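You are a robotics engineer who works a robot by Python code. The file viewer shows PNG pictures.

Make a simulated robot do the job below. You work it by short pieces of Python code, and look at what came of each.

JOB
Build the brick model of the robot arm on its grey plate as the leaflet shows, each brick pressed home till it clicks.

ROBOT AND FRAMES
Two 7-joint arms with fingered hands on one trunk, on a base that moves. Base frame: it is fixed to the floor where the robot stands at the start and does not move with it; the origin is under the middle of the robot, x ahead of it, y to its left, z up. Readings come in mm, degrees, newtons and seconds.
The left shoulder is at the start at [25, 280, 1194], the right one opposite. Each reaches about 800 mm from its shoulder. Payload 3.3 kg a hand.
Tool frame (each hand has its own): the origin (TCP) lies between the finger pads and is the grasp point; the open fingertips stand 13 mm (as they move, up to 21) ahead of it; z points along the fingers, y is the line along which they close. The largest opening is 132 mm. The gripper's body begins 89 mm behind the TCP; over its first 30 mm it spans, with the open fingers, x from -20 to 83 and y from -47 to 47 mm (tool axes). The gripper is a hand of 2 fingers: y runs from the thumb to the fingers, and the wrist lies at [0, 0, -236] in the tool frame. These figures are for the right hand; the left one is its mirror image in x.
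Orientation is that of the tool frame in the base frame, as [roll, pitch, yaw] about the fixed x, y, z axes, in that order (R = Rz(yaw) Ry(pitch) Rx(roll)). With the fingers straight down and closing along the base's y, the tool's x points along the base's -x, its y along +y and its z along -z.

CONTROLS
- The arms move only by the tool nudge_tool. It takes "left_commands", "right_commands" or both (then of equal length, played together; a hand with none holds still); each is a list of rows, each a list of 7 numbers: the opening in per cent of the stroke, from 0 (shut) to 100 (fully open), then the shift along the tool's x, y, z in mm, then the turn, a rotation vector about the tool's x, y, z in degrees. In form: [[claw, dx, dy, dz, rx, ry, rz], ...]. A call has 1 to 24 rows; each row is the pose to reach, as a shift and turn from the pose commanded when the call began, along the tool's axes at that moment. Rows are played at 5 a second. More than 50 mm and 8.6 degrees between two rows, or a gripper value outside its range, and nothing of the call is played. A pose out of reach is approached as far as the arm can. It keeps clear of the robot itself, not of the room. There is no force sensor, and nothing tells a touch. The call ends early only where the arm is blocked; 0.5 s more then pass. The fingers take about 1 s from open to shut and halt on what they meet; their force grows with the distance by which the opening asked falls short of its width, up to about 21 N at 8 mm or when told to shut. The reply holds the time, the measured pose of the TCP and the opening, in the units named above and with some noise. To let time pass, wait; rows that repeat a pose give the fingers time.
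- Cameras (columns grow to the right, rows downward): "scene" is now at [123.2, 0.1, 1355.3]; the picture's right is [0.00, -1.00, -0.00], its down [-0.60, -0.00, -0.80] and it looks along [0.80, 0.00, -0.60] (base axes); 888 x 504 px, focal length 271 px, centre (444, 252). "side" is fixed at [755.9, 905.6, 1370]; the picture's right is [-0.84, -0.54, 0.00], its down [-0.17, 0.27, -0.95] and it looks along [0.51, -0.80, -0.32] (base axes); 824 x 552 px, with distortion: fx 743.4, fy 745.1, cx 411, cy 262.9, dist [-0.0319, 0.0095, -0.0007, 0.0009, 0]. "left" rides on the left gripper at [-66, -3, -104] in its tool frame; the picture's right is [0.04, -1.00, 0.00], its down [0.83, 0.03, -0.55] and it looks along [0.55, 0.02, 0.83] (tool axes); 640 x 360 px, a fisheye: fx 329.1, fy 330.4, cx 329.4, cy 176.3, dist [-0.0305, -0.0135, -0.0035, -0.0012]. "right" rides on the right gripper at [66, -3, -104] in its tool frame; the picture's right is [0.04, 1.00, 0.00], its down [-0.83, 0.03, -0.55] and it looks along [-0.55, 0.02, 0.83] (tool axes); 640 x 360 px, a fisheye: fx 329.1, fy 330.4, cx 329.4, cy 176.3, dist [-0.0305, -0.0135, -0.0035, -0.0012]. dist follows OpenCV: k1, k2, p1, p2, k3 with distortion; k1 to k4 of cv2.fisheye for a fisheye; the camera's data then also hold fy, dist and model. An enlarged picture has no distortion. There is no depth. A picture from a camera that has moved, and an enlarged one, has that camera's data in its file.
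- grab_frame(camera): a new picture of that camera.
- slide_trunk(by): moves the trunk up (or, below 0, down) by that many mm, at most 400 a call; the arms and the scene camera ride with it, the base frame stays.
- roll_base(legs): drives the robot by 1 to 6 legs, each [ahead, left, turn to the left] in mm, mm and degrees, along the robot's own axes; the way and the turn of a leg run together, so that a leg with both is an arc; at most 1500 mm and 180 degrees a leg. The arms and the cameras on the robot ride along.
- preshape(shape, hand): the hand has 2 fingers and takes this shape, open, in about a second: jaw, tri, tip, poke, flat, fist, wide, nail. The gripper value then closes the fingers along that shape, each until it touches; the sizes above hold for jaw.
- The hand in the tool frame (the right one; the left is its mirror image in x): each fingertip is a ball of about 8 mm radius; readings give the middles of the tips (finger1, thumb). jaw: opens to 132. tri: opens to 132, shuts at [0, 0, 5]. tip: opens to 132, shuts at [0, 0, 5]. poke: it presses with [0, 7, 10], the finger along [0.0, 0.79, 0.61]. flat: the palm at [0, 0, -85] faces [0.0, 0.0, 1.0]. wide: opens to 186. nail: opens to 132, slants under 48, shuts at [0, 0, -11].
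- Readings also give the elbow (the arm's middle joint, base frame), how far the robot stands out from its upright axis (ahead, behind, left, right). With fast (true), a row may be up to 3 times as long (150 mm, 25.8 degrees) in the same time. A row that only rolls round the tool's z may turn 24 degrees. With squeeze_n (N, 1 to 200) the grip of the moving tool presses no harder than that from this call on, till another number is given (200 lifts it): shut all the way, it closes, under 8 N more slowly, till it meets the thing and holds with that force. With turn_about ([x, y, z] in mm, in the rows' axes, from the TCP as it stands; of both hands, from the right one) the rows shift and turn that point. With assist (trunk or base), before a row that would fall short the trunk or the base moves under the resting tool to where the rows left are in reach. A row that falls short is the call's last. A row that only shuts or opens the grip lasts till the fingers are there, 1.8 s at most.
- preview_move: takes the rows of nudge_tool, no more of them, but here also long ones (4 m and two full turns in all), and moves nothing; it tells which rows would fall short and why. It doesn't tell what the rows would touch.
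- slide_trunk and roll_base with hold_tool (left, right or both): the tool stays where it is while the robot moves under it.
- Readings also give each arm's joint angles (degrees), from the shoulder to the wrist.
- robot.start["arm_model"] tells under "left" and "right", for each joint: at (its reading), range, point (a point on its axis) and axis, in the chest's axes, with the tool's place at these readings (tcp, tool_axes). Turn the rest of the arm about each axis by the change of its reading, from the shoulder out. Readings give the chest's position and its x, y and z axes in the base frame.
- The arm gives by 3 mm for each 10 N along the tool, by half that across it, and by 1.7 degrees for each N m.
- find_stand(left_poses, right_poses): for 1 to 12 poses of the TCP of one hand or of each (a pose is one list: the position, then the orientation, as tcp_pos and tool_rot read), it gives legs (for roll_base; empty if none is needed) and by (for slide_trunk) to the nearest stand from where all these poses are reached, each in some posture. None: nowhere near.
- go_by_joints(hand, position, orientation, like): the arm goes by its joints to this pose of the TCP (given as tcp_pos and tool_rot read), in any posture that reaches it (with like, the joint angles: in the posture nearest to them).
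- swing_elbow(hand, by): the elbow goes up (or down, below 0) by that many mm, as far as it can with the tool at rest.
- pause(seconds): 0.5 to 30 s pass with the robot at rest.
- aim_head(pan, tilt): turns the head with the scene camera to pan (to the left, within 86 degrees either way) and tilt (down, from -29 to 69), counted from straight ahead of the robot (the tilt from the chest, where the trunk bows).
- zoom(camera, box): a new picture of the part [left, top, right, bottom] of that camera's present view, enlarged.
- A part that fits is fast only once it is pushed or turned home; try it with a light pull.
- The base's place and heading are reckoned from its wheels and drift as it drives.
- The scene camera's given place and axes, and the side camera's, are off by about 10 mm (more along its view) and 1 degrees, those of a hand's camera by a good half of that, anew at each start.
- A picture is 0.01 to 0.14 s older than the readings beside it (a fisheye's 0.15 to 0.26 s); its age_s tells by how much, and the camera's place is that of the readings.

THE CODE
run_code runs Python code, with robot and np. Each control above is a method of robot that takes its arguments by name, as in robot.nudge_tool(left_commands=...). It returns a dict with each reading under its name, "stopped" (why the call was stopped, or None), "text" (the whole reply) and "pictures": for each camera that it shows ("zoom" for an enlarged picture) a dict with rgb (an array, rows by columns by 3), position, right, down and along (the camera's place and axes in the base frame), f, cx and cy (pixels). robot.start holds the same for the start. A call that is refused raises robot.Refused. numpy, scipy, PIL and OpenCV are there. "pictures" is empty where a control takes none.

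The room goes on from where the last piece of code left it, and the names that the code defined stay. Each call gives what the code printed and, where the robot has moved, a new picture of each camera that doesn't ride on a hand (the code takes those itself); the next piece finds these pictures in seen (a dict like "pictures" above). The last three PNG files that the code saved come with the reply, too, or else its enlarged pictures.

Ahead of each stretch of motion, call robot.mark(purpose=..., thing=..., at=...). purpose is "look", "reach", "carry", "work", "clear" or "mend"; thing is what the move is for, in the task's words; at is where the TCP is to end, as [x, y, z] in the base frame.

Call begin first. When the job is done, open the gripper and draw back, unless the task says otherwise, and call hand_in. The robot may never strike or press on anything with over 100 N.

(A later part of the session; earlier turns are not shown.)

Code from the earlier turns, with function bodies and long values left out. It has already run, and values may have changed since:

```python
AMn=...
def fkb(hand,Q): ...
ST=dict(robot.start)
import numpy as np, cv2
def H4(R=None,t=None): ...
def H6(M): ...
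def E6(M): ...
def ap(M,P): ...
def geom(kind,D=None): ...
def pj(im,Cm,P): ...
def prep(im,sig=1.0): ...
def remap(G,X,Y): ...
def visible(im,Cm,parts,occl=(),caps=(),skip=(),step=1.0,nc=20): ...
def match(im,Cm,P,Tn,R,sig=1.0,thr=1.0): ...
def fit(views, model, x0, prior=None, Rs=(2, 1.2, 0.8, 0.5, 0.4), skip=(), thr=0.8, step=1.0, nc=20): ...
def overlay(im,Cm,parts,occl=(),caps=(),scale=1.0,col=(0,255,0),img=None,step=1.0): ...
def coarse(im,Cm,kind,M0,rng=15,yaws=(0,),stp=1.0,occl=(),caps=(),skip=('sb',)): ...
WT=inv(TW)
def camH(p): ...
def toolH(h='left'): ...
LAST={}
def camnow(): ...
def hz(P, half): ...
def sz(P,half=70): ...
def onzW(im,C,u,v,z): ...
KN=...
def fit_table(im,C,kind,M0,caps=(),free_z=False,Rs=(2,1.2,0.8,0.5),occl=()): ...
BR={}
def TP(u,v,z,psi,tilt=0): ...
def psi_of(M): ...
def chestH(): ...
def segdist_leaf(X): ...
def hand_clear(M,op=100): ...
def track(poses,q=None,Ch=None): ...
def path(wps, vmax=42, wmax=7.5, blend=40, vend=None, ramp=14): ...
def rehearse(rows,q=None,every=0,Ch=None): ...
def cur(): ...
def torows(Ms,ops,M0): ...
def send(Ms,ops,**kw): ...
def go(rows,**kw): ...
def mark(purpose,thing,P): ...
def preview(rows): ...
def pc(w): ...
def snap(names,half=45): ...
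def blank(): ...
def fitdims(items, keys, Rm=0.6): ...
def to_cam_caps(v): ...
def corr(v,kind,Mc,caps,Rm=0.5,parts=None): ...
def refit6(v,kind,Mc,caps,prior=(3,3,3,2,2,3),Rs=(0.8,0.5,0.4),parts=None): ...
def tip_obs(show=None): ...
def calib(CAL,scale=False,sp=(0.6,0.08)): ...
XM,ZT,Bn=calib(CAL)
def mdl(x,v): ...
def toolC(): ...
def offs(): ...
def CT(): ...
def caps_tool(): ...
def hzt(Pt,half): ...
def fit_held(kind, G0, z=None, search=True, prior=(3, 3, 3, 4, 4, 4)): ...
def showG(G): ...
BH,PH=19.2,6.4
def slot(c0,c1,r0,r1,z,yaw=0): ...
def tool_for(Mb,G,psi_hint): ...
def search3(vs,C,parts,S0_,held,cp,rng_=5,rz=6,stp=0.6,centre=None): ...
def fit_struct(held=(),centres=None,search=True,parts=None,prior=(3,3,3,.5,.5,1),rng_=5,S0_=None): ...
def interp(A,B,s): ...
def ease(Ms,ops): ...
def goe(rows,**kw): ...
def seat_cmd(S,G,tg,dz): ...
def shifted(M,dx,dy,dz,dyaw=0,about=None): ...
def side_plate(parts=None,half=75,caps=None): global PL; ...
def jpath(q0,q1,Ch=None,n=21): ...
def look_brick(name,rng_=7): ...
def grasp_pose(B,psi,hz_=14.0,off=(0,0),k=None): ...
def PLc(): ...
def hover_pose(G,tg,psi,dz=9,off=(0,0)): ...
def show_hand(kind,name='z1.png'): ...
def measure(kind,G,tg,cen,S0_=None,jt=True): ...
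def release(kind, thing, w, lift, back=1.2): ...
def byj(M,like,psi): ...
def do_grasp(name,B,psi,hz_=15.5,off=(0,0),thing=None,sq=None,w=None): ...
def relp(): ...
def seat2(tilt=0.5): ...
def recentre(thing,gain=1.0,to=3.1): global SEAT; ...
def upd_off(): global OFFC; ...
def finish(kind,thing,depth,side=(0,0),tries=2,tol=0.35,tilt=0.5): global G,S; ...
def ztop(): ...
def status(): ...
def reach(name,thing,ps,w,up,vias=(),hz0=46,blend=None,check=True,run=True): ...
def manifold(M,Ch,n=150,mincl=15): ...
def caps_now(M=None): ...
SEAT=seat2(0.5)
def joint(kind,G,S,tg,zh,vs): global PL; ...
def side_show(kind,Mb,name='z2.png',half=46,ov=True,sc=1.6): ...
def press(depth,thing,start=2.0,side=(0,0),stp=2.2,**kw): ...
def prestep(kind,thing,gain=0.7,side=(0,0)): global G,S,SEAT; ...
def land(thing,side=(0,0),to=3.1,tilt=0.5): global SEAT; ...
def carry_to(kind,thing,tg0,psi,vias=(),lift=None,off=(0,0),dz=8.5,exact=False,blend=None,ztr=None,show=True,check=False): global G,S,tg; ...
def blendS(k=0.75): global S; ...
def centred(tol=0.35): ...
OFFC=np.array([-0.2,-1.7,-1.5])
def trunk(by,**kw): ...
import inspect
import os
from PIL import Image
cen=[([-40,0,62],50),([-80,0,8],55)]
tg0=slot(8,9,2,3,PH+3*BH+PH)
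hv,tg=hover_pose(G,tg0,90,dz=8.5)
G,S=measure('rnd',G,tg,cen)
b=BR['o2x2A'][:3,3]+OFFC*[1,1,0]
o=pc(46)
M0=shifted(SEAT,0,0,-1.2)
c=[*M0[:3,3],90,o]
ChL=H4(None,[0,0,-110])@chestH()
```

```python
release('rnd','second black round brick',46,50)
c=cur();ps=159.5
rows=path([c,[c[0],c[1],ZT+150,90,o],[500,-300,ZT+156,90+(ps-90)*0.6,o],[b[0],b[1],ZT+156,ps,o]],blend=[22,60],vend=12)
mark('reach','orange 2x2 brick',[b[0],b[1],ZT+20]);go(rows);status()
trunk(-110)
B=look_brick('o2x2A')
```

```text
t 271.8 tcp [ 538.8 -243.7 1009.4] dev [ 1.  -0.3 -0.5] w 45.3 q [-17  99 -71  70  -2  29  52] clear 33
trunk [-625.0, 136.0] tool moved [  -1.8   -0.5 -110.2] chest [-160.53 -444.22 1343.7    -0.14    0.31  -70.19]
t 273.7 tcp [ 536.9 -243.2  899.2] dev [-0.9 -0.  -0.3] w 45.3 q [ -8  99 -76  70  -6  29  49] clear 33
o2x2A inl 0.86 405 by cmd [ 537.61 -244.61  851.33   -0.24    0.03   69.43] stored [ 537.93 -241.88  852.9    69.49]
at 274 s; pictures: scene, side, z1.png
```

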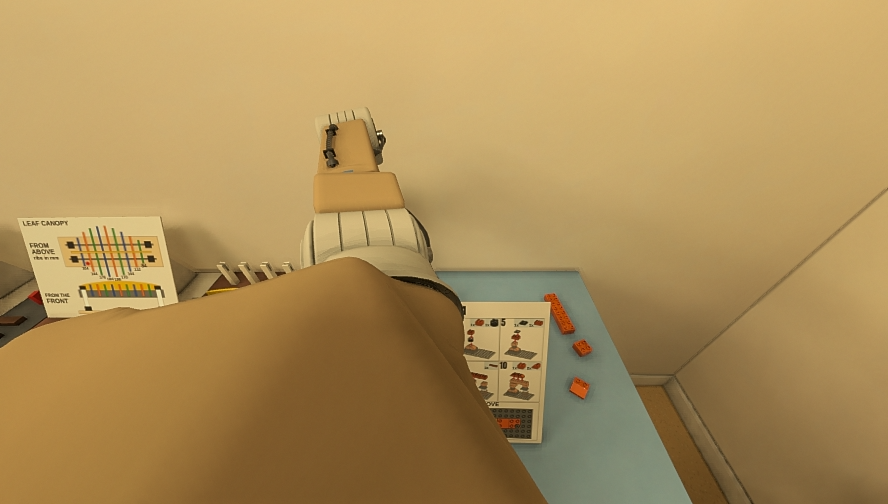

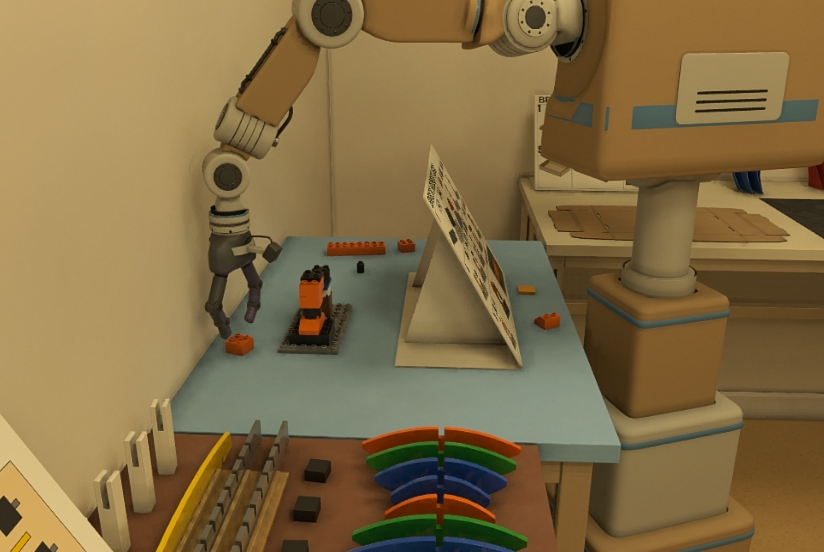

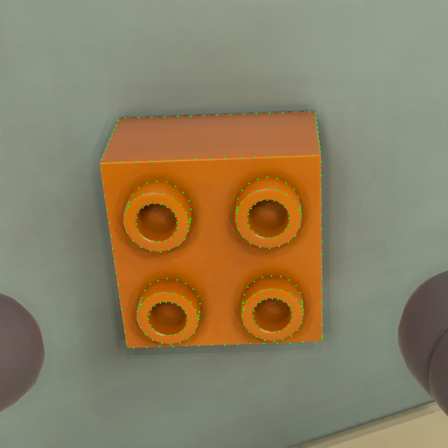

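```python
G=do_grasp('o2x2A',B,159.5,hz_=14,thing='orange 2x2 brick')
side_plate(caps=())
cen=[([-40,0,78],50),([-80,0,8],55)]
tg0=slot(8,9,2,3,PH+4*BH+PH)
hv,tg=hover_pose(G,tg0,90,dz=8.5);print(hv)
c=cur()
w=[c,[c[0],c[1],ZT+95,c[3],0],[495,-325,ZT+152,120,0],[hv[0],hv[1],ZT+152,hv[3],0],hv]
rows=path(w,blend=[45,50,16],vend=4.5);rehearse(rows,every=1);preview(rows)
```

```text
t 276.0 tcp [ 537.6 -244.2  869.9] dev [-0.1 -0.4  0.4] w 27.4 q [ -9  93 -73  64  -9  28  46] clear 34
held pos [ 0.31  1.16 18.11] tilt [ 0.99  0.29 -0.01] 0.86 373
plate moved [-0.06  0.26  0.08] inl 0.82 now [ 428.89 -331.58  852.9     0.      0.     90.08]
[np.float64(429.9139404003975), np.float64(-380.9628370373217), np.float64(967.612949541332), np.float64(90.07524622112481), 0]
rows 17 ikerr 0.0 armclear 33 handclear 32 q [-28. 125. -50. 115.  -6.   6.   1.] elbow [ 374. -360. 1467.]
    [ 538. -245.  884.  159.] [ -9.  95. -73.  67. -10.  28.  47.] 0 33
    [ 538. -245.  911.  159.] [ -9. 101. -75.  72.  -7.  28.  49.] 0 33
    [ 534. -252.  949.  156.] [ -9. 108. -76.  79.  -5.  29.  48.] 0 37
    [ 526. -267.  964.  148.] [-10. 112. -74.  85.  -5.  27.  42.] 0 44
    [ 518. -282.  974.  141.] [-12. 116. -72.  89.  -5.  25.  37.] 0 52
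    [ 510. -296.  985.  134.] [-14. 119. -69.  93.  -5.  24.  32.] 0 60
    [ 502. -311.  995.  127.] [-15. 122. -67.  97.  -5.  23.  27.] 0 68
    [ 492. -325. 1002.  120.] [-17. 124. -65. 101.  -5.  22.  22.] 0 78
    [ 479. -339. 1005.  113.] [-18. 127. -63. 105.  -4.  19.  17.] 0 91
    [ 466. -350. 1005.  106.] [-19. 128. -61. 109.  -4.  17.  13.] 0 105
    [ 454. -360. 1005.  101.] [-20. 130. -59. 112.  -4.  14.   9.] 0 116
    [ 444. -369. 1005.   96.] [-21. 131. -58. 115.  -4.  13.   6.] 0 126
    [ 435. -376. 1005.   93.] [-22. 131. -56. 117.  -4.  11.   4.] 0 135
    [ 430. -381.  994.   90.] [-24. 130. -54. 117.  -5.   9.   2.] 0 140
    [ 430. -381.  981.   90.] [-26. 128. -52. 116.  -5.   7.   2.] 0 140
    [ 430. -381.  972.   90.] [-27. 126. -51. 115.  -5.   7.   1.] 0 140
    [ 430. -381.  968.   90.] [-28. 125. -50. 115.  -6.   6.   1.] 0 140
preview: every row is in reach
at 276 s; pictures: scene, side, z1.png
```

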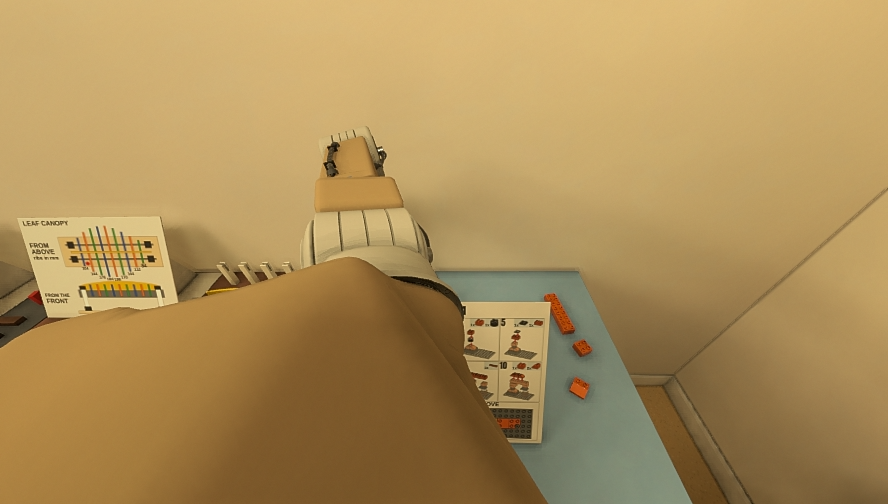

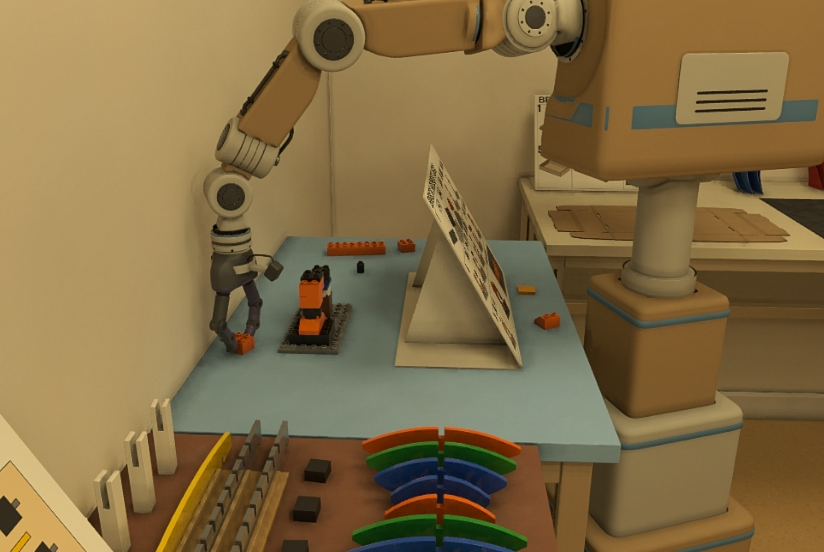

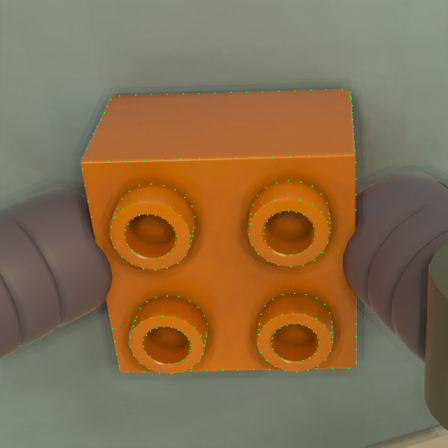

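```python
carry_to('2x2','orange 2x2 brick',tg0,90,vias=[(495,-325,ZT+152,120)],lift=ZT+95,blend=[45,50,16],ztr=ZT+152)
```

```text
rows 17 ikerr 0.0 armclear 33 handclear 32 q [-28. 125. -50. 115.  -6.   6.   1.] elbow [ 374. -360. 1467.]
t 280.1 tcp [ 429.4 -379.1  967.8] dev [-1.9  0.5 -0.2] w 27.1 q [-26 125 -52 115  -6   6   0] clear 140
held pos [ 0.36  1.18 17.62] tilt [ 0.77  0.27 -0.12] 0.86 373 | struct 0.92 2340 by cmd [ 428.99 -334.72  851.14    0.01    0.32   89.97] hand-only rel [0.84 0.25 8.99]
  JOINT rel xyz [1.01 0.19 9.3 ] tilt/yaw [-0.73 -0.05  0.22] inl 0.89 dPL [ 0.1  -0.38 -0.06  0.05] los -0.33
at 280 s; pictures: scene, side, z1.png
```

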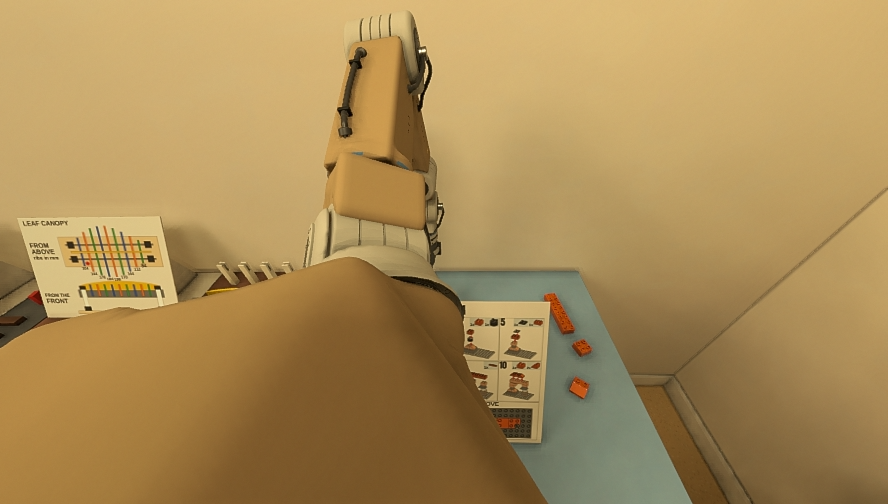

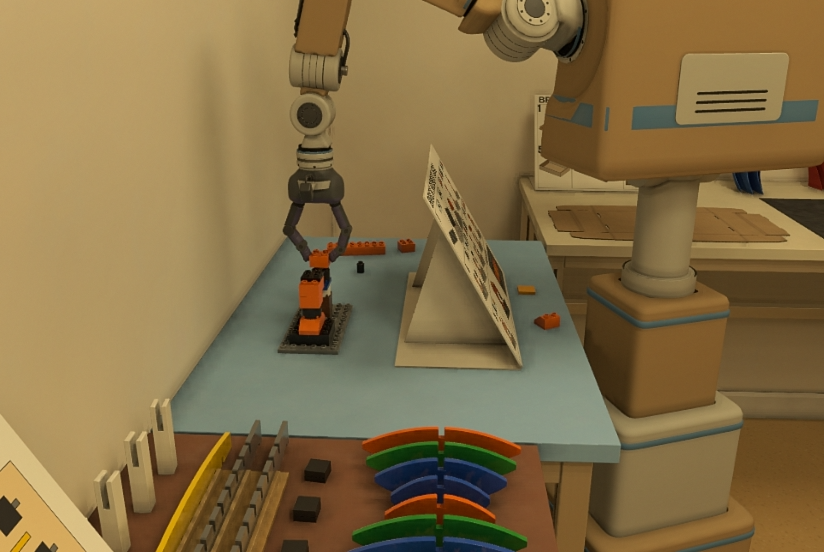

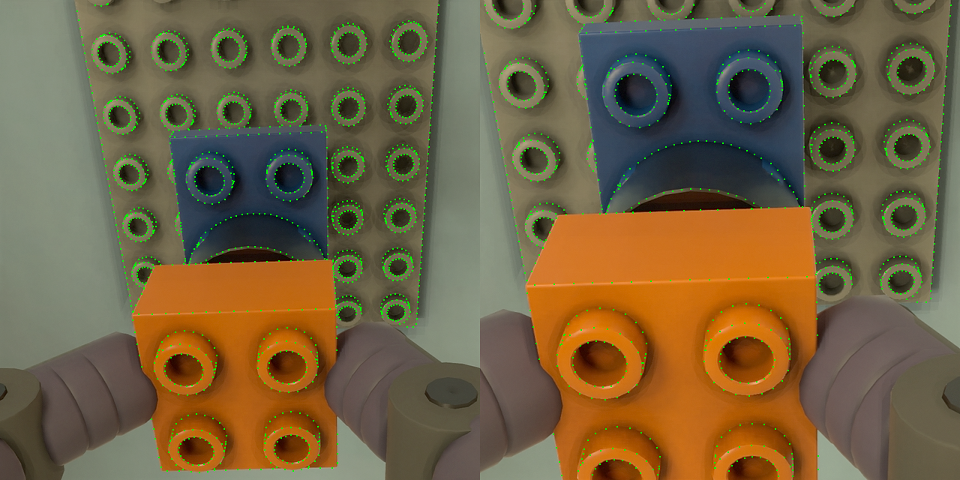

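```python
blendS(0.6)
finish('2x2','orange 2x2 brick',6.3)
```

```text
prior - seen [-0.15  0.56]
t 282.3 tcp [ 430.5 -381.5  961.2] dev [-0.2 -0.4  0.2] w 27.1 q [-27 124 -51 114  -7   6   0] clear 140
held pos [ 0.41  1.29 17.25] tilt [ 0.63  0.6  -0.08] 0.86 377 | struct 0.92 2270 by cmd [ 428.2  -334.65  850.91    0.42    0.35   89.78] hand-only rel [-0.01 -0.03  3.37]
  JOINT rel xyz [-0.06 -0.05  3.27] tilt/yaw [-0.66  0.28  0.15] inl 0.88 dPL [ 0.06 -0.24  0.04  0.04] los 0.10
t 284.0 tcp [ 431.5 -381.   957.1] dev [-0.7 -1.4 -5.1] w 27.8 q [-28 123 -50 113  -7   6   0] clear 140
held pos [ 0.41  1.44 16.05] tilt [-0.02  0.6  -0.1 ] 0.86 373 | struct 0.92 2159 by cmd [ 427.91 -334.65  846.24    0.54    0.39   89.83] hand-only rel [-0.06  0.03 -0.19]
  JOINT rel xyz [ 0.07 -0.04  0.04] tilt/yaw [-0.14  0.22  0.12] inl 0.89 dPL [0.02 0.03 0.01 0.04] los -0.26
at 284 s; pictures: scene, side, z2.png
```

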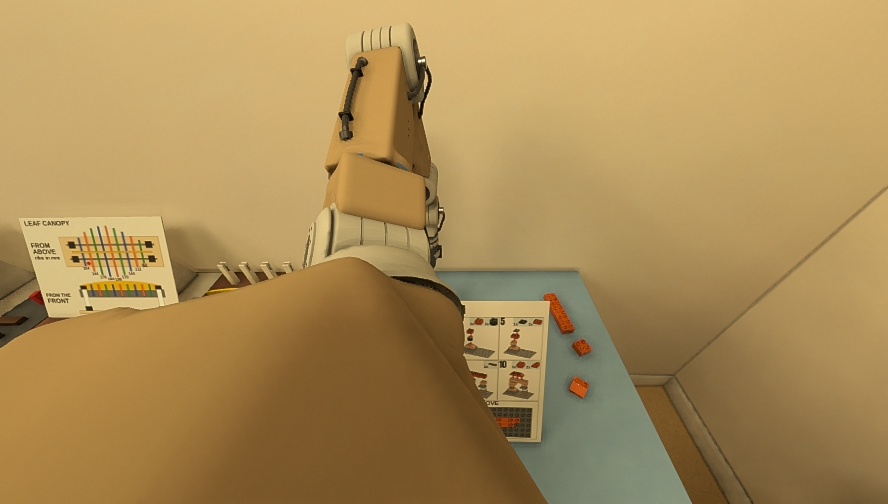

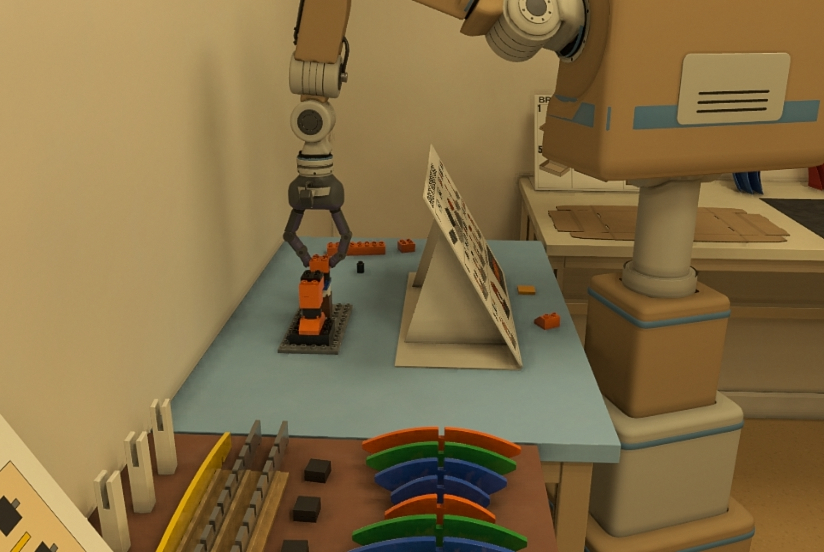

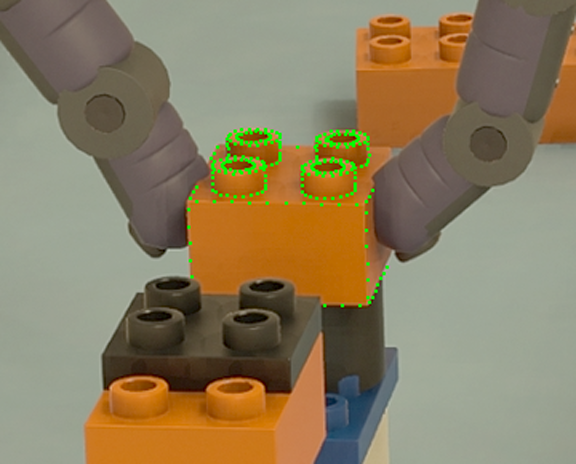

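```python
import glob
fs=sorted(glob.glob('pics/*'));print(len(fs),fs[:60])
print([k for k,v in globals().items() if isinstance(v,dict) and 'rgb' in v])
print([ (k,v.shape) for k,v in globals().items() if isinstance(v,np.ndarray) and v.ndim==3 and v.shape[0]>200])
blank()
```

```text
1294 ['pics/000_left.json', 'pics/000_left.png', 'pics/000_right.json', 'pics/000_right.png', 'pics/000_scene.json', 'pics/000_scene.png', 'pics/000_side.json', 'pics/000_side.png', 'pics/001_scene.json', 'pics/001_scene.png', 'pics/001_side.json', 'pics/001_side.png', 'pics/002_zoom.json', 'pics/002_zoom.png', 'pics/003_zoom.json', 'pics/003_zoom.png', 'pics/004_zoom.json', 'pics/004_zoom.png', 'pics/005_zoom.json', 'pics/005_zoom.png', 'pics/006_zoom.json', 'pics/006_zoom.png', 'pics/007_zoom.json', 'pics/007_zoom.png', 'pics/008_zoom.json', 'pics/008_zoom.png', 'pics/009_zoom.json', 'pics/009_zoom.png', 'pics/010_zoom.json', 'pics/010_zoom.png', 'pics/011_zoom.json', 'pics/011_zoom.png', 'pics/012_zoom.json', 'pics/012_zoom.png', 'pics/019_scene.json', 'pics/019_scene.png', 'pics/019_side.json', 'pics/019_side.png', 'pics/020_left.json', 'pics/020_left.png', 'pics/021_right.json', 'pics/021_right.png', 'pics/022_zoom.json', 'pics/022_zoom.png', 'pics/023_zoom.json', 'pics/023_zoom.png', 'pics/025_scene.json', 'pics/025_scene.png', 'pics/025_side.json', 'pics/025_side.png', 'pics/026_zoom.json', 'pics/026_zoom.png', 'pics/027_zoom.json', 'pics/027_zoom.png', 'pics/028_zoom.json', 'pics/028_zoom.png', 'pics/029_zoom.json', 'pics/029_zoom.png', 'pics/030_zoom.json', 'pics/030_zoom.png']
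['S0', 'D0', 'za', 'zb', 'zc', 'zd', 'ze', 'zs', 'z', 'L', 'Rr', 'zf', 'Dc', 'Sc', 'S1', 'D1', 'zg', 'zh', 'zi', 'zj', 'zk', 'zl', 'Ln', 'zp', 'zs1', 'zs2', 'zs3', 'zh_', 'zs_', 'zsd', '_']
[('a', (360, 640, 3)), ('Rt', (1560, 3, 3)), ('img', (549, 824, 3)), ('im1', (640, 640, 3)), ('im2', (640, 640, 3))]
at 284 s; pictures: none, as the robot has not moved
```

```python
zs_files=[f for f in fs if f.endswith('_zoom.png') and len(f.split('/')[1].split('_')[0])==3][:36]
th=[]
for f in zs_files:
    im=Image.open(f).convert('RGB');s=im.size;im.thumbnail((200,160));t=Image.new('RGB',(200,170));t.paste(im,(0,0));t=np.array(t);cv2.putText(t,f[5:8],(2,165),0,0.5,(255,255,0),1);th.append(t)
sheet=np.vstack([np.hstack(th[i*6:i*6+6]) for i in range(6)]);Image.fromarray(sheet).save('z1.png')
```

```text
at 284 s; pictures: z1.png
```

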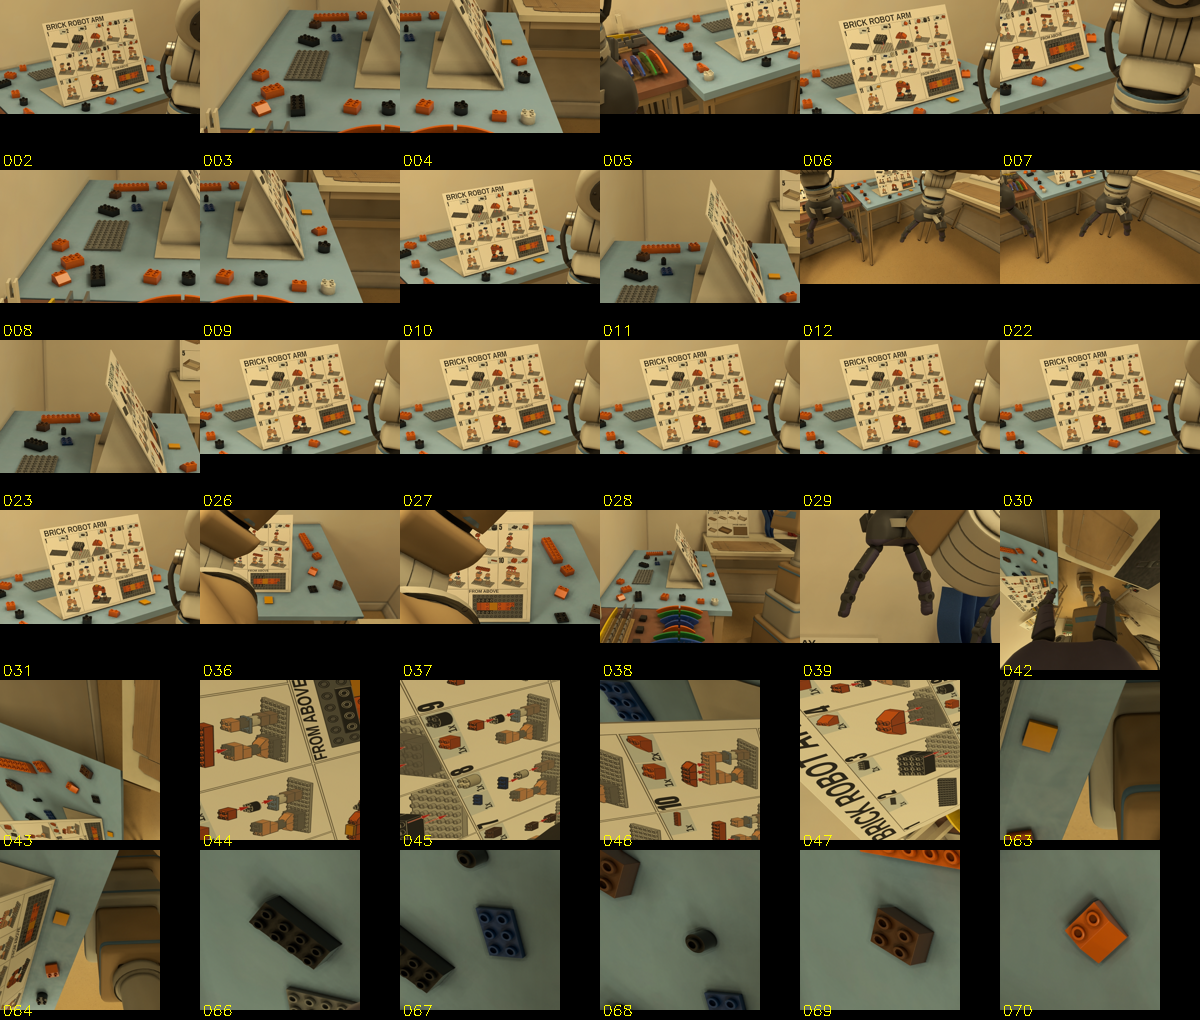

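```python
a=np.array(Image.open('pics/044_zoom.png').convert('RGB'));b_=np.array(Image.open('pics/046_zoom.png').convert('RGB'))
Image.fromarray(np.hstack([np.rot90(a,-1),np.rot90(b_,-1)])).save('z1.png')
Image.open('pics/037_zoom.png').convert('RGB').save('z2.png')
```

```text
at 284 s; pictures: z1.png, z2.png
```

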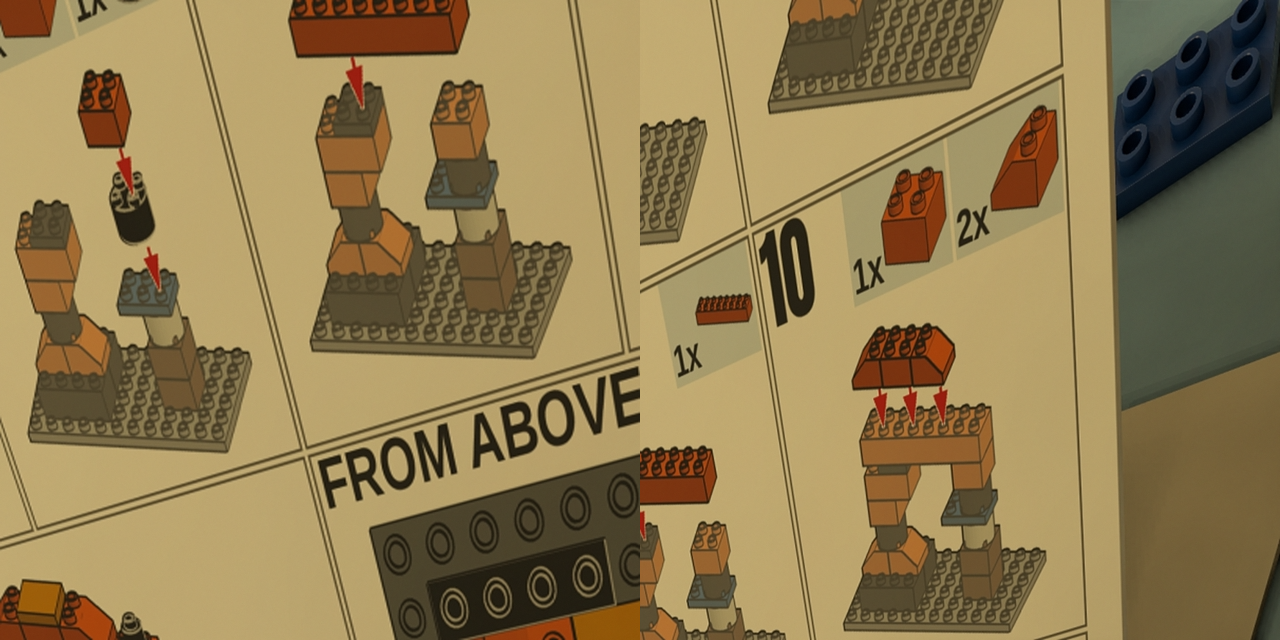

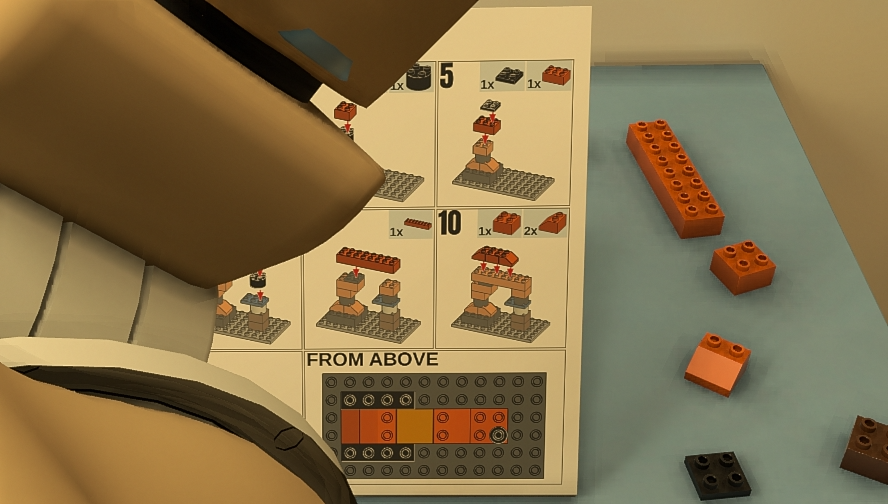

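```python
o=pc(46);M0=shifted(SEAT,0,0,-1.2);c=[*M0[:3,3],90,o]
for ps in (8.8,188.8):
    b=BR['o2x8'][:3,3]+OFFC*[1,1,0]-8*np.array([np.cos(np.radians(ps)),np.sin(np.radians(ps)),0])
    rows=path([c,[c[0],c[1],ZT+140,90,o],[420,-560,ZT+125,(90+ps)/2,o],[b[0],b[1],ZT+72,ps,o],[b[0],b[1],ZT+44,ps,o]],blend=[16,80,22],vend=10);q=rehearse(rows,every=3)
    r2=path([rows[-1],[b[0],b[1],ZT+16,ps,o]]);rehearse(r2,q)
    preview(np.vstack([rows,r2]))
print(geom('2x8').keys(),geom('2x8')['a'],geom('2x8')['b'],KN)
blank()
```

```text
rows 15 ikerr 90.0 armclear 100 handclear 117 q [-65. 146.  14.  92. -25.  10. -47.] elbow [ 332. -532. 1423.]
    [ 430. -382.  971.   90.] [-26. 125. -51. 114.  -7.   7.   1.] 0 140
    [ 426. -455.  987.   73.] [-34. 131. -34. 113. -12.  10.  -5.] 0 144
    [ 420. -552.  976.   51.] [-51. 139. -14. 104. -13.  15. -13.] 0 141
    [ 413. -651.  952.   30.] [-65. 146.   2.  88. -16.  22. -27.] 5 126
    [ 405. -739.  924.   10.] [-65. 146.   9.  88. -16.  16. -45.] 63 118
rows 2 ikerr 112.2 armclear 88 handclear 123 q [-65. 146.  13.  94. -24.   6. -46.] elbow [ 333. -531. 1423.]
preview: every row is in reach
rows 17 ikerr 90.4 armclear 109 handclear 96 q [-65. 146.  12.  89. -23.  12. 133.] elbow [ 333. -531. 1423.]
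    [ 430. -382.  971.   90.] [-26. 125. -51. 114.  -7.   7.   1.] 0 140
    [ 427. -445.  988.  107.] [-30. 128. -35. 114. -16.   9.  26.] 0 144
    [ 422. -526.  980.  130.] [-43. 129. -11. 107. -25.  12.  57.] 0 145
    [ 420. -608.  964.  152.] [-60. 135.   7.  93. -29.  18.  85.] 0 135
    [ 420. -691.  940.  175.] [-65. 146.   4.  86. -16.  20. 118.] 32 128
    [ 421. -743.  907.  189.] [-65. 146.  12.  88. -23.  13. 133.] 83 114
rows 2 ikerr 113.5 armclear 94 handclear 149 q [-65. 146.  12.  93. -23.   7. 134.] elbow [ 333. -531. 1423.]
preview: every row is in reach
dict_keys(['segs', 'polys', 'cyl', 'circ', 'h', 'a', 'b']) 63.72 15.72 {'slopeA': 'slope', 'o2x3': '2x3', 'o2x2A': '2x2', 'b2x4A': '2x4', 'o2x2B': '2x2', 'brndA': 'rnd', 'slopeB': 'slope', 'white': 'rnd', 'brndB': 'rnd', 'slopeC': 'slope', 'tile': 'tile', 'bplate': 'p2x2', 'brownB': '2x2', 'o2x2C': '2x2', 'o2x8': '2x8', 'brownA': '2x2', 'b1x1': 'r1', 'blue': 'p2x3', 'b2x4B': '2x4', 'slopeD': 'slope', 'plate': 'plate'}
at 284 s; pictures: scene, side
```

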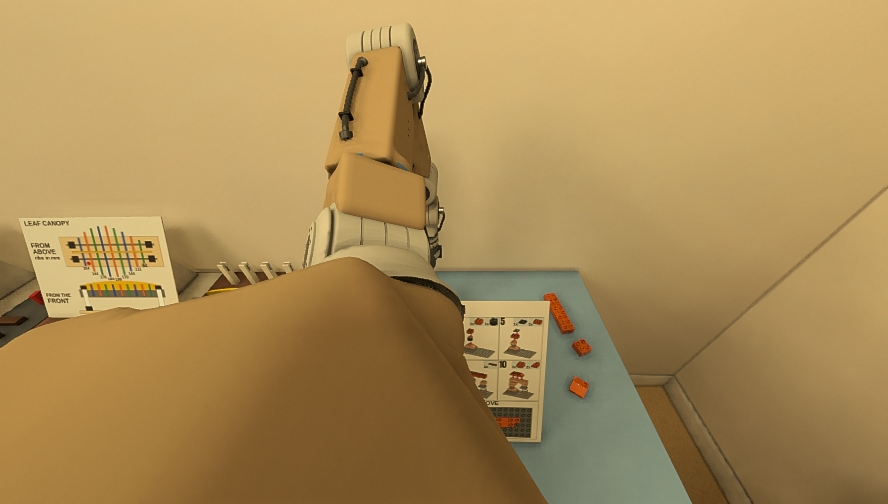

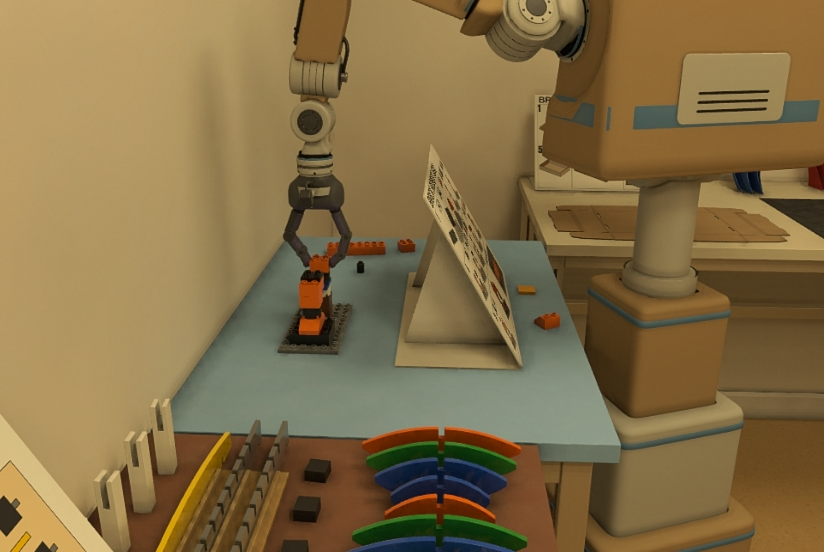

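```python
print(AMn['left']['rg'])
for ps in (8.8,188.8):
    b=BR['o2x8'][:3,3]+OFFC*[1,1,0]-8*np.array([np.cos(np.radians(ps)),np.sin(np.radians(ps)),0])
    Q,E,cl=manifold(TP(b[0],b[1],ZT+17,ps),chestH(),n=300,mincl=-100)
    ix=np.lexsort((Q[:,0],Q[:,1]>90))
    for i in ix[::max(1,len(ix)//14)]: print(ps,np.round(Q[i]),np.round(E[i]),round(cl[i]))
blank()
```

```text
[[ -66.  170.]
 [ -23.  147.]
 [-147.  147.]
 [   2.  144.]
 [ -84.   84.]
 [-115.  115.]
 [-172.  172.]]
8.8 [ 41.  13.  14.  44.  -6. -87. 156.] [ 243. -534. 1150.] -33
8.8 [ 42.  16.  14.  41. -24. -85. 172.] [ 256. -531. 1158.] -27
8.8 [  45.   19.   11.   35.  -36.  -81. -176.] [ 270. -533. 1171.] -12
8.8 [  49.   21.    4.   27.  -45.  -75. -166.] [ 282. -538. 1190.] 11
8.8 [ 53.   7.  20.  26.  45. -74. 107.] [ 232. -579. 1192.] -3
8.8 [  62.   22.  -17.    4.  -49.  -56. -160.] [ 288. -569. 1243.] 61
8.8 [  62.   22.  -17.    4.  -49.  -56. -160.] [ 288. -569. 1243.] 61
8.8 [ 64.  11.  33.   5.  49. -56. 101.] [ 259. -591. 1242.] 42
8.8 [  68.   13. -143.    5.  -49.   49.  -79.] [ 240. -590. 1216.] 24
8.8 [  73.   18. -137.   17.  -50.   40.  -79.] [ 261. -589. 1240.] 48
8.8 [ 74.  16. 145.  21.  50.  37.  20.] [ 283. -575. 1247.] 65
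8.8 [ 74.  16. 145.  21.  50.  37.  20.] [ 283. -575. 1247.] 65
8.8 [ 74.  16. 145.  21.  50.  37.  20.] [ 283. -575. 1247.] 65
8.8 [  75.   20. -138.   23.  -47.   38.  -76.] [ 270. -587. 1250.] 57
8.8 [  78.   22. -145.   32.  -39.   38.  -66.] [ 283. -583. 1266.] 67
188.8 [ 44.  15.  14.  38.  -4. -84. -27.] [ 253. -538. 1162.] -23
188.8 [ 45.  17.  14.  36. -16. -83. -16.] [ 262. -535. 1166.] -18
188.8 [ 49.  21.   8.  27. -34. -76.   2.] [ 282. -538. 1189.] 10
188.8 [ 51.  10.  17.  28.  33. -77. -62.] [ 243. -568. 1186.] -6
188.8 [ 53.  23.   1.  19. -40. -70.   8.] [ 290. -545. 1207.] 30
188.8 [ 55.  10.  21.  21.  39. -72. -69.] [ 247. -578. 1204.] 9
188.8 [ 60.  23.  -7.   8. -41. -63.  10.] [ 293. -558. 1232.] 55
188.8 [ 61.  23.  -8.   6. -40. -61.   9.] [ 293. -562. 1238.] 59
188.8 [ 61.  23.  -8.   5. -40. -61.   9.] [ 293. -562. 1238.] 60
188.8 [ 62.  12.  26.   7.  40. -62. -71.] [ 263. -585. 1235.] 38
188.8 [  72.   19. -145.   17.  -42.   46.  108.] [ 266. -584. 1238.] 46
188.8 [  72.   19. -145.   17.  -42.   46.  108.] [ 266. -584. 1238.] 46
188.8 [  72.   19. -145.   17.  -42.   46.  108.] [ 266. -584. 1238.] 46
188.8 [  72.   19. -145.   17.  -42.   46.  108.] [ 266. -584. 1238.] 46
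188.8 [  72.   19. -145.   17.  -42.   46.  108.] [ 266. -584. 1238.] 46
at 284 s; pictures: none, as the robot has not moved
```

```python
print(os.path.getsize('printed.txt'), open('now.json').read()[:600])
print(os.listdir('..'), os.listdir('../..'))
import json
print(open('pics/1000_zoom.json').read()[:600] if os.path.exists('pics/1000_zoom.json') else fs[-5:])
ps=8.8;b=BR['o2x8'][:3,3]+OFFC*[1,1,0]-8*np.array([np.cos(np.radians(ps)),np.sin(np.radians(ps)),0])
for dz in (-40,0,20,40,60):
    Q,E,cl=manifold(TP(b[0],b[1],ZT+17,ps),H4(None,[0,0,dz])@chestH(),n=300,mincl=-100)
    print(dz,len(Q),(cl.min(),cl.max(),Q[:,3].min(),Q[:,3].max()) if len(Q) else None)
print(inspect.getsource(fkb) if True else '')
blank()
```

```text
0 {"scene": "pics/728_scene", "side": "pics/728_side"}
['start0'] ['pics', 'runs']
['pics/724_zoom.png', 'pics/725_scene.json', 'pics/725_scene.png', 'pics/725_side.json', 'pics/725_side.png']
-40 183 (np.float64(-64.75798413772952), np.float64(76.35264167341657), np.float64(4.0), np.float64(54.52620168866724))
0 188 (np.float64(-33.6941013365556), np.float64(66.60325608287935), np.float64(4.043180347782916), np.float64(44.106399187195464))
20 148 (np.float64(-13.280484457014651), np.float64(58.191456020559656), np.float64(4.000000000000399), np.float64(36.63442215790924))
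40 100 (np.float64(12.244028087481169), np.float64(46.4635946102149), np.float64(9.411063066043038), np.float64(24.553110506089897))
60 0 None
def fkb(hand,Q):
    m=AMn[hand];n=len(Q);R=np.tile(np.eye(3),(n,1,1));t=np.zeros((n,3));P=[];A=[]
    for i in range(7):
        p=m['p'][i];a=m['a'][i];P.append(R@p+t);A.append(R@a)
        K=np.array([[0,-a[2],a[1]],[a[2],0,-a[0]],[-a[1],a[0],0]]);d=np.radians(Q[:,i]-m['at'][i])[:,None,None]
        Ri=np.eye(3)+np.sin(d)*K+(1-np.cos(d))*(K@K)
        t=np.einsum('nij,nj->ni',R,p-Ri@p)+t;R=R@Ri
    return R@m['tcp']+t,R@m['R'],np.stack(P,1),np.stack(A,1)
at 284 s; pictures: none, as the robot has not moved
```

```python
sf=sorted([f for f in glob.glob('pics/*_side.png')],key=lambda f:int(f.split('/')[1].split('_')[0]))
print(len(sf))
th=[]
for f in sf[-54:]:
    im=Image.open(f).convert('RGB').crop((200,0,680,360));im=im.resize((200,150));t=np.array(im);cv2.putText(t,f[5:8],(2,145),0,0.5,(255,255,0),1);th.append(t)
sheet=np.vstack([np.hstack(th[i*9:i*9+9]) for i in range(6)]);Image.fromarray(sheet).save('z1.png')
print({k:v for k,v in ST.items() if 'stand' in k or 'robot' in k or 'allow' in k})
print(LAST['r']['text'])
```

```text
82
{'robot x, y, heading': [1021.7, -376.2, -40.9], 'stands out': [491.0, 293.0, 642.0, 372.0], "left joints allow a turn about the tool's z of": [180.0, -180.0]}
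clock: 284.0
left_tcp_pos: [1510.4, -36.4, 957.1]
left_tool_rot: [179.9, 0.2, -60.7]
left_grip_width: 27.8
left_shape: jaw
left_fingertips: [[0.3, 21.7, 3.5], [0.0, -19.5, 4.0]]
left_joint angles: [-27.8, 122.6, -49.7, 113.0, -7.2, 5.6, 0.1]
left_elbow: [1450.3, -44.0, 1460.7]
right_tcp_pos: [1246.6, -793.7, 1176.5]
right_tool_rot: [-180.0, -0.1, 139.0]
right_grip_width: 131.9
right_shape: jaw
right_fingertips: [[-0.3, 74.8, 5.2], [-0.1, -74.1, 4.8]]
right_joint angles: [119.4, 9.1, -111.0, 73.6, -83.6, 32.0, 60.9]
right_elbow: [1033.2, -792.4, 1476.6]
left joints allow a turn about the tool's z of: [180.0, -180.0]
trunk travel left (down, up): [-625.0, 136.0]
robot x, y, heading: [1021.7, -376.2, -40.9]
stands out: [491.0, 293.0, 642.0, 372.0]
chest position: [1022.2, -383.3, 1344.3]
chest axes: [[0.7549, -0.6559, -0.0056], [0.6559, 0.7549, -0.0002], [0.0044, -0.0035, 1.0]]
head pan, tilt: [72.0, 41.9]
at 284 s; pictures: z1.png
```

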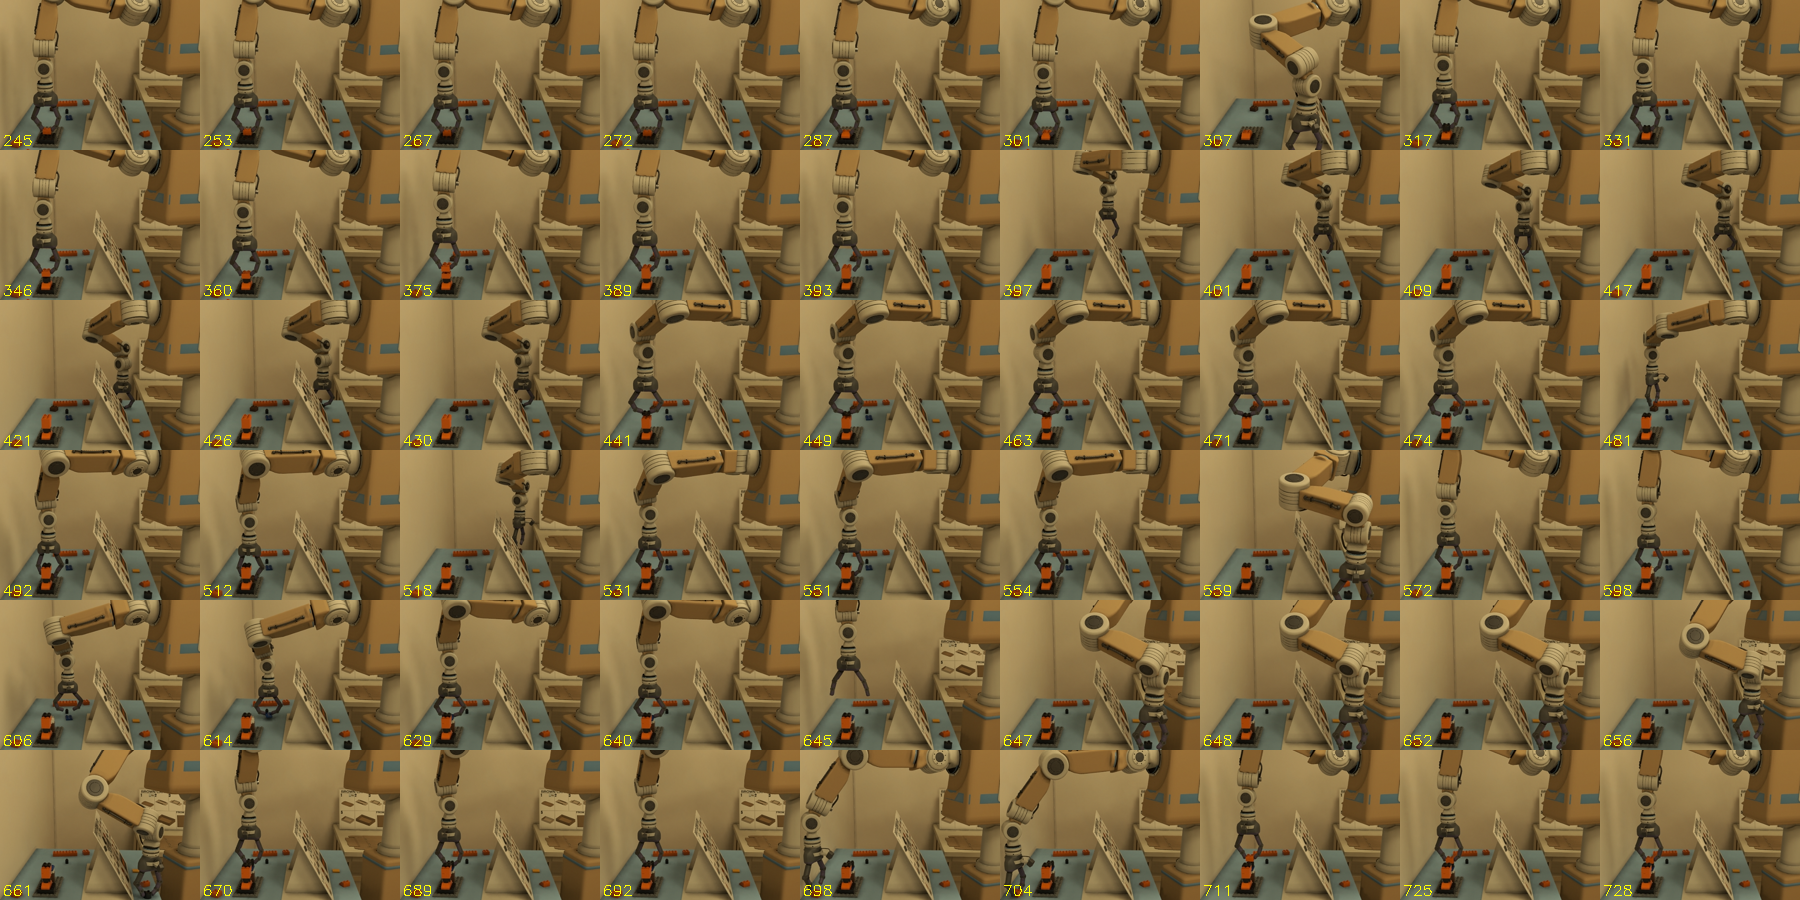

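```python
release('2x2','orange 2x2 brick',46,40)
c=cur();ps=8.8
rows=path([c,[c[0],c[1],ZT+140,90,o],[420,-560,ZT+130,(90+ps)/2,o],[b[0],b[1],ZT+92,ps,o]],blend=[16,80],vend=12)
preview(rows)
mark('reach','orange 2x8 brick',[b[0],b[1],ZT+20]);go(rows);status();print(np.round(ap(WT,ST['left_elbow'])))
r2=path([cur(),[b[0],b[1],ZT+16,ps,o]]);rehearse(r2,every=1);preview(r2)
```

```text
preview: every row is in reach
t 290.3 tcp [ 405.8 -747.4  943.1] dev [-0.8 -2.   1.8] w 46.3 q [  84   31 -110   39  -71   15  -90] clear 130
[ 316. -563. 1310.]
rows 4 ikerr 0.0 armclear 50 handclear 123 q [  73.   18. -133.   18.  -52.   37.  -82.] elbow [ 265. -591. 1241.]
    [ 405. -746.  932.    9.] [  82.   29. -112.   35.  -69.   17.  -91.] 0 119
    [ 405. -746.  907.    9.] [  79.   25. -116.   27.  -65.   21.  -92.] 0 94
    [ 405. -746.  882.    9.] [  75.   20. -127.   19.  -58.   32.  -87.] 0 63
    [ 405. -746.  869.    9.] [  73.   18. -133.   18.  -52.   37.  -82.] 0 50
preview: every row is in reach
at 290 s; pictures: scene, side
```

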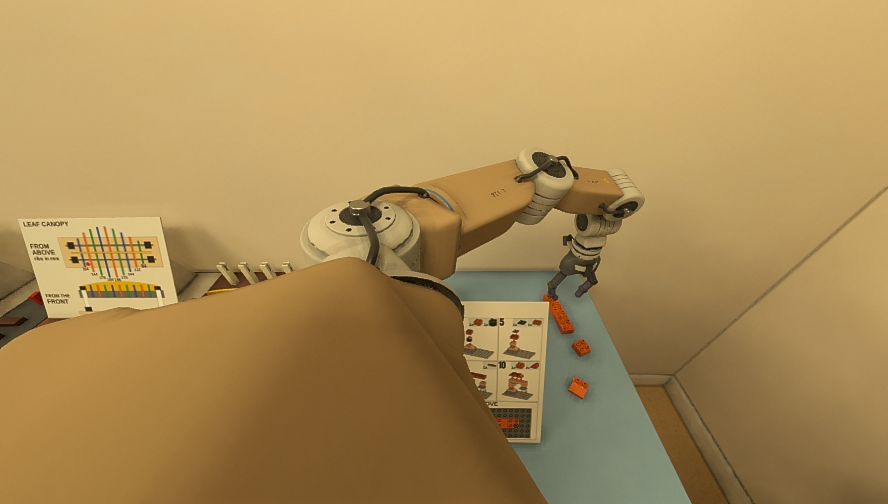

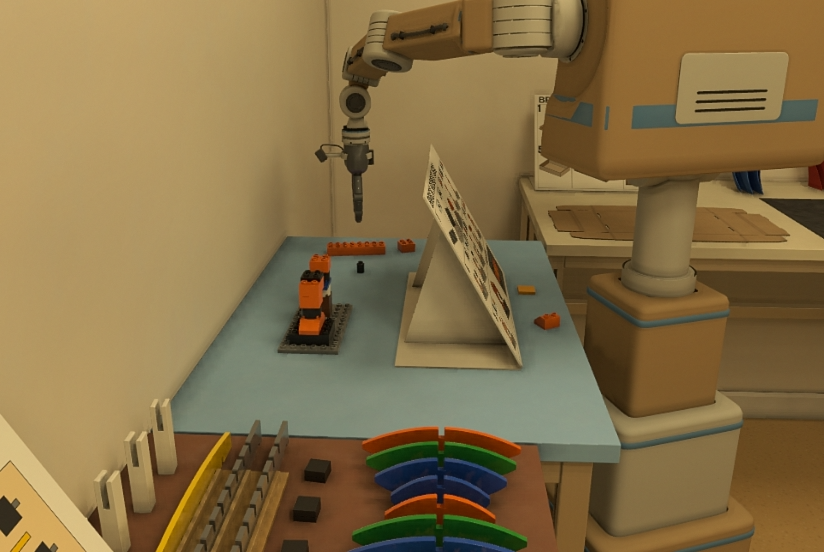

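```python
rows=path([cur(),[b[0],b[1],ZT+44,ps,o]],vend=9);goe(rows);status();print(np.round(ap(WT,ST['left_elbow'])))
B=look_brick('o2x8')
```

```text
t 292.1 tcp [ 406.8 -747.4  897. ] dev [-1.8 -2.1 -0.1] w 46.3 q [  77   24 -118   25  -63   23  -91] clear 86
[ 286. -584. 1272.]
o2x8 inl 0.91 1197 by cmd [ 408.8  -743.2   853.36    0.01    0.13    8.66] stored [ 412.81 -742.71  852.9     8.77]
at 292 s; pictures: scene, side, z1.png
```

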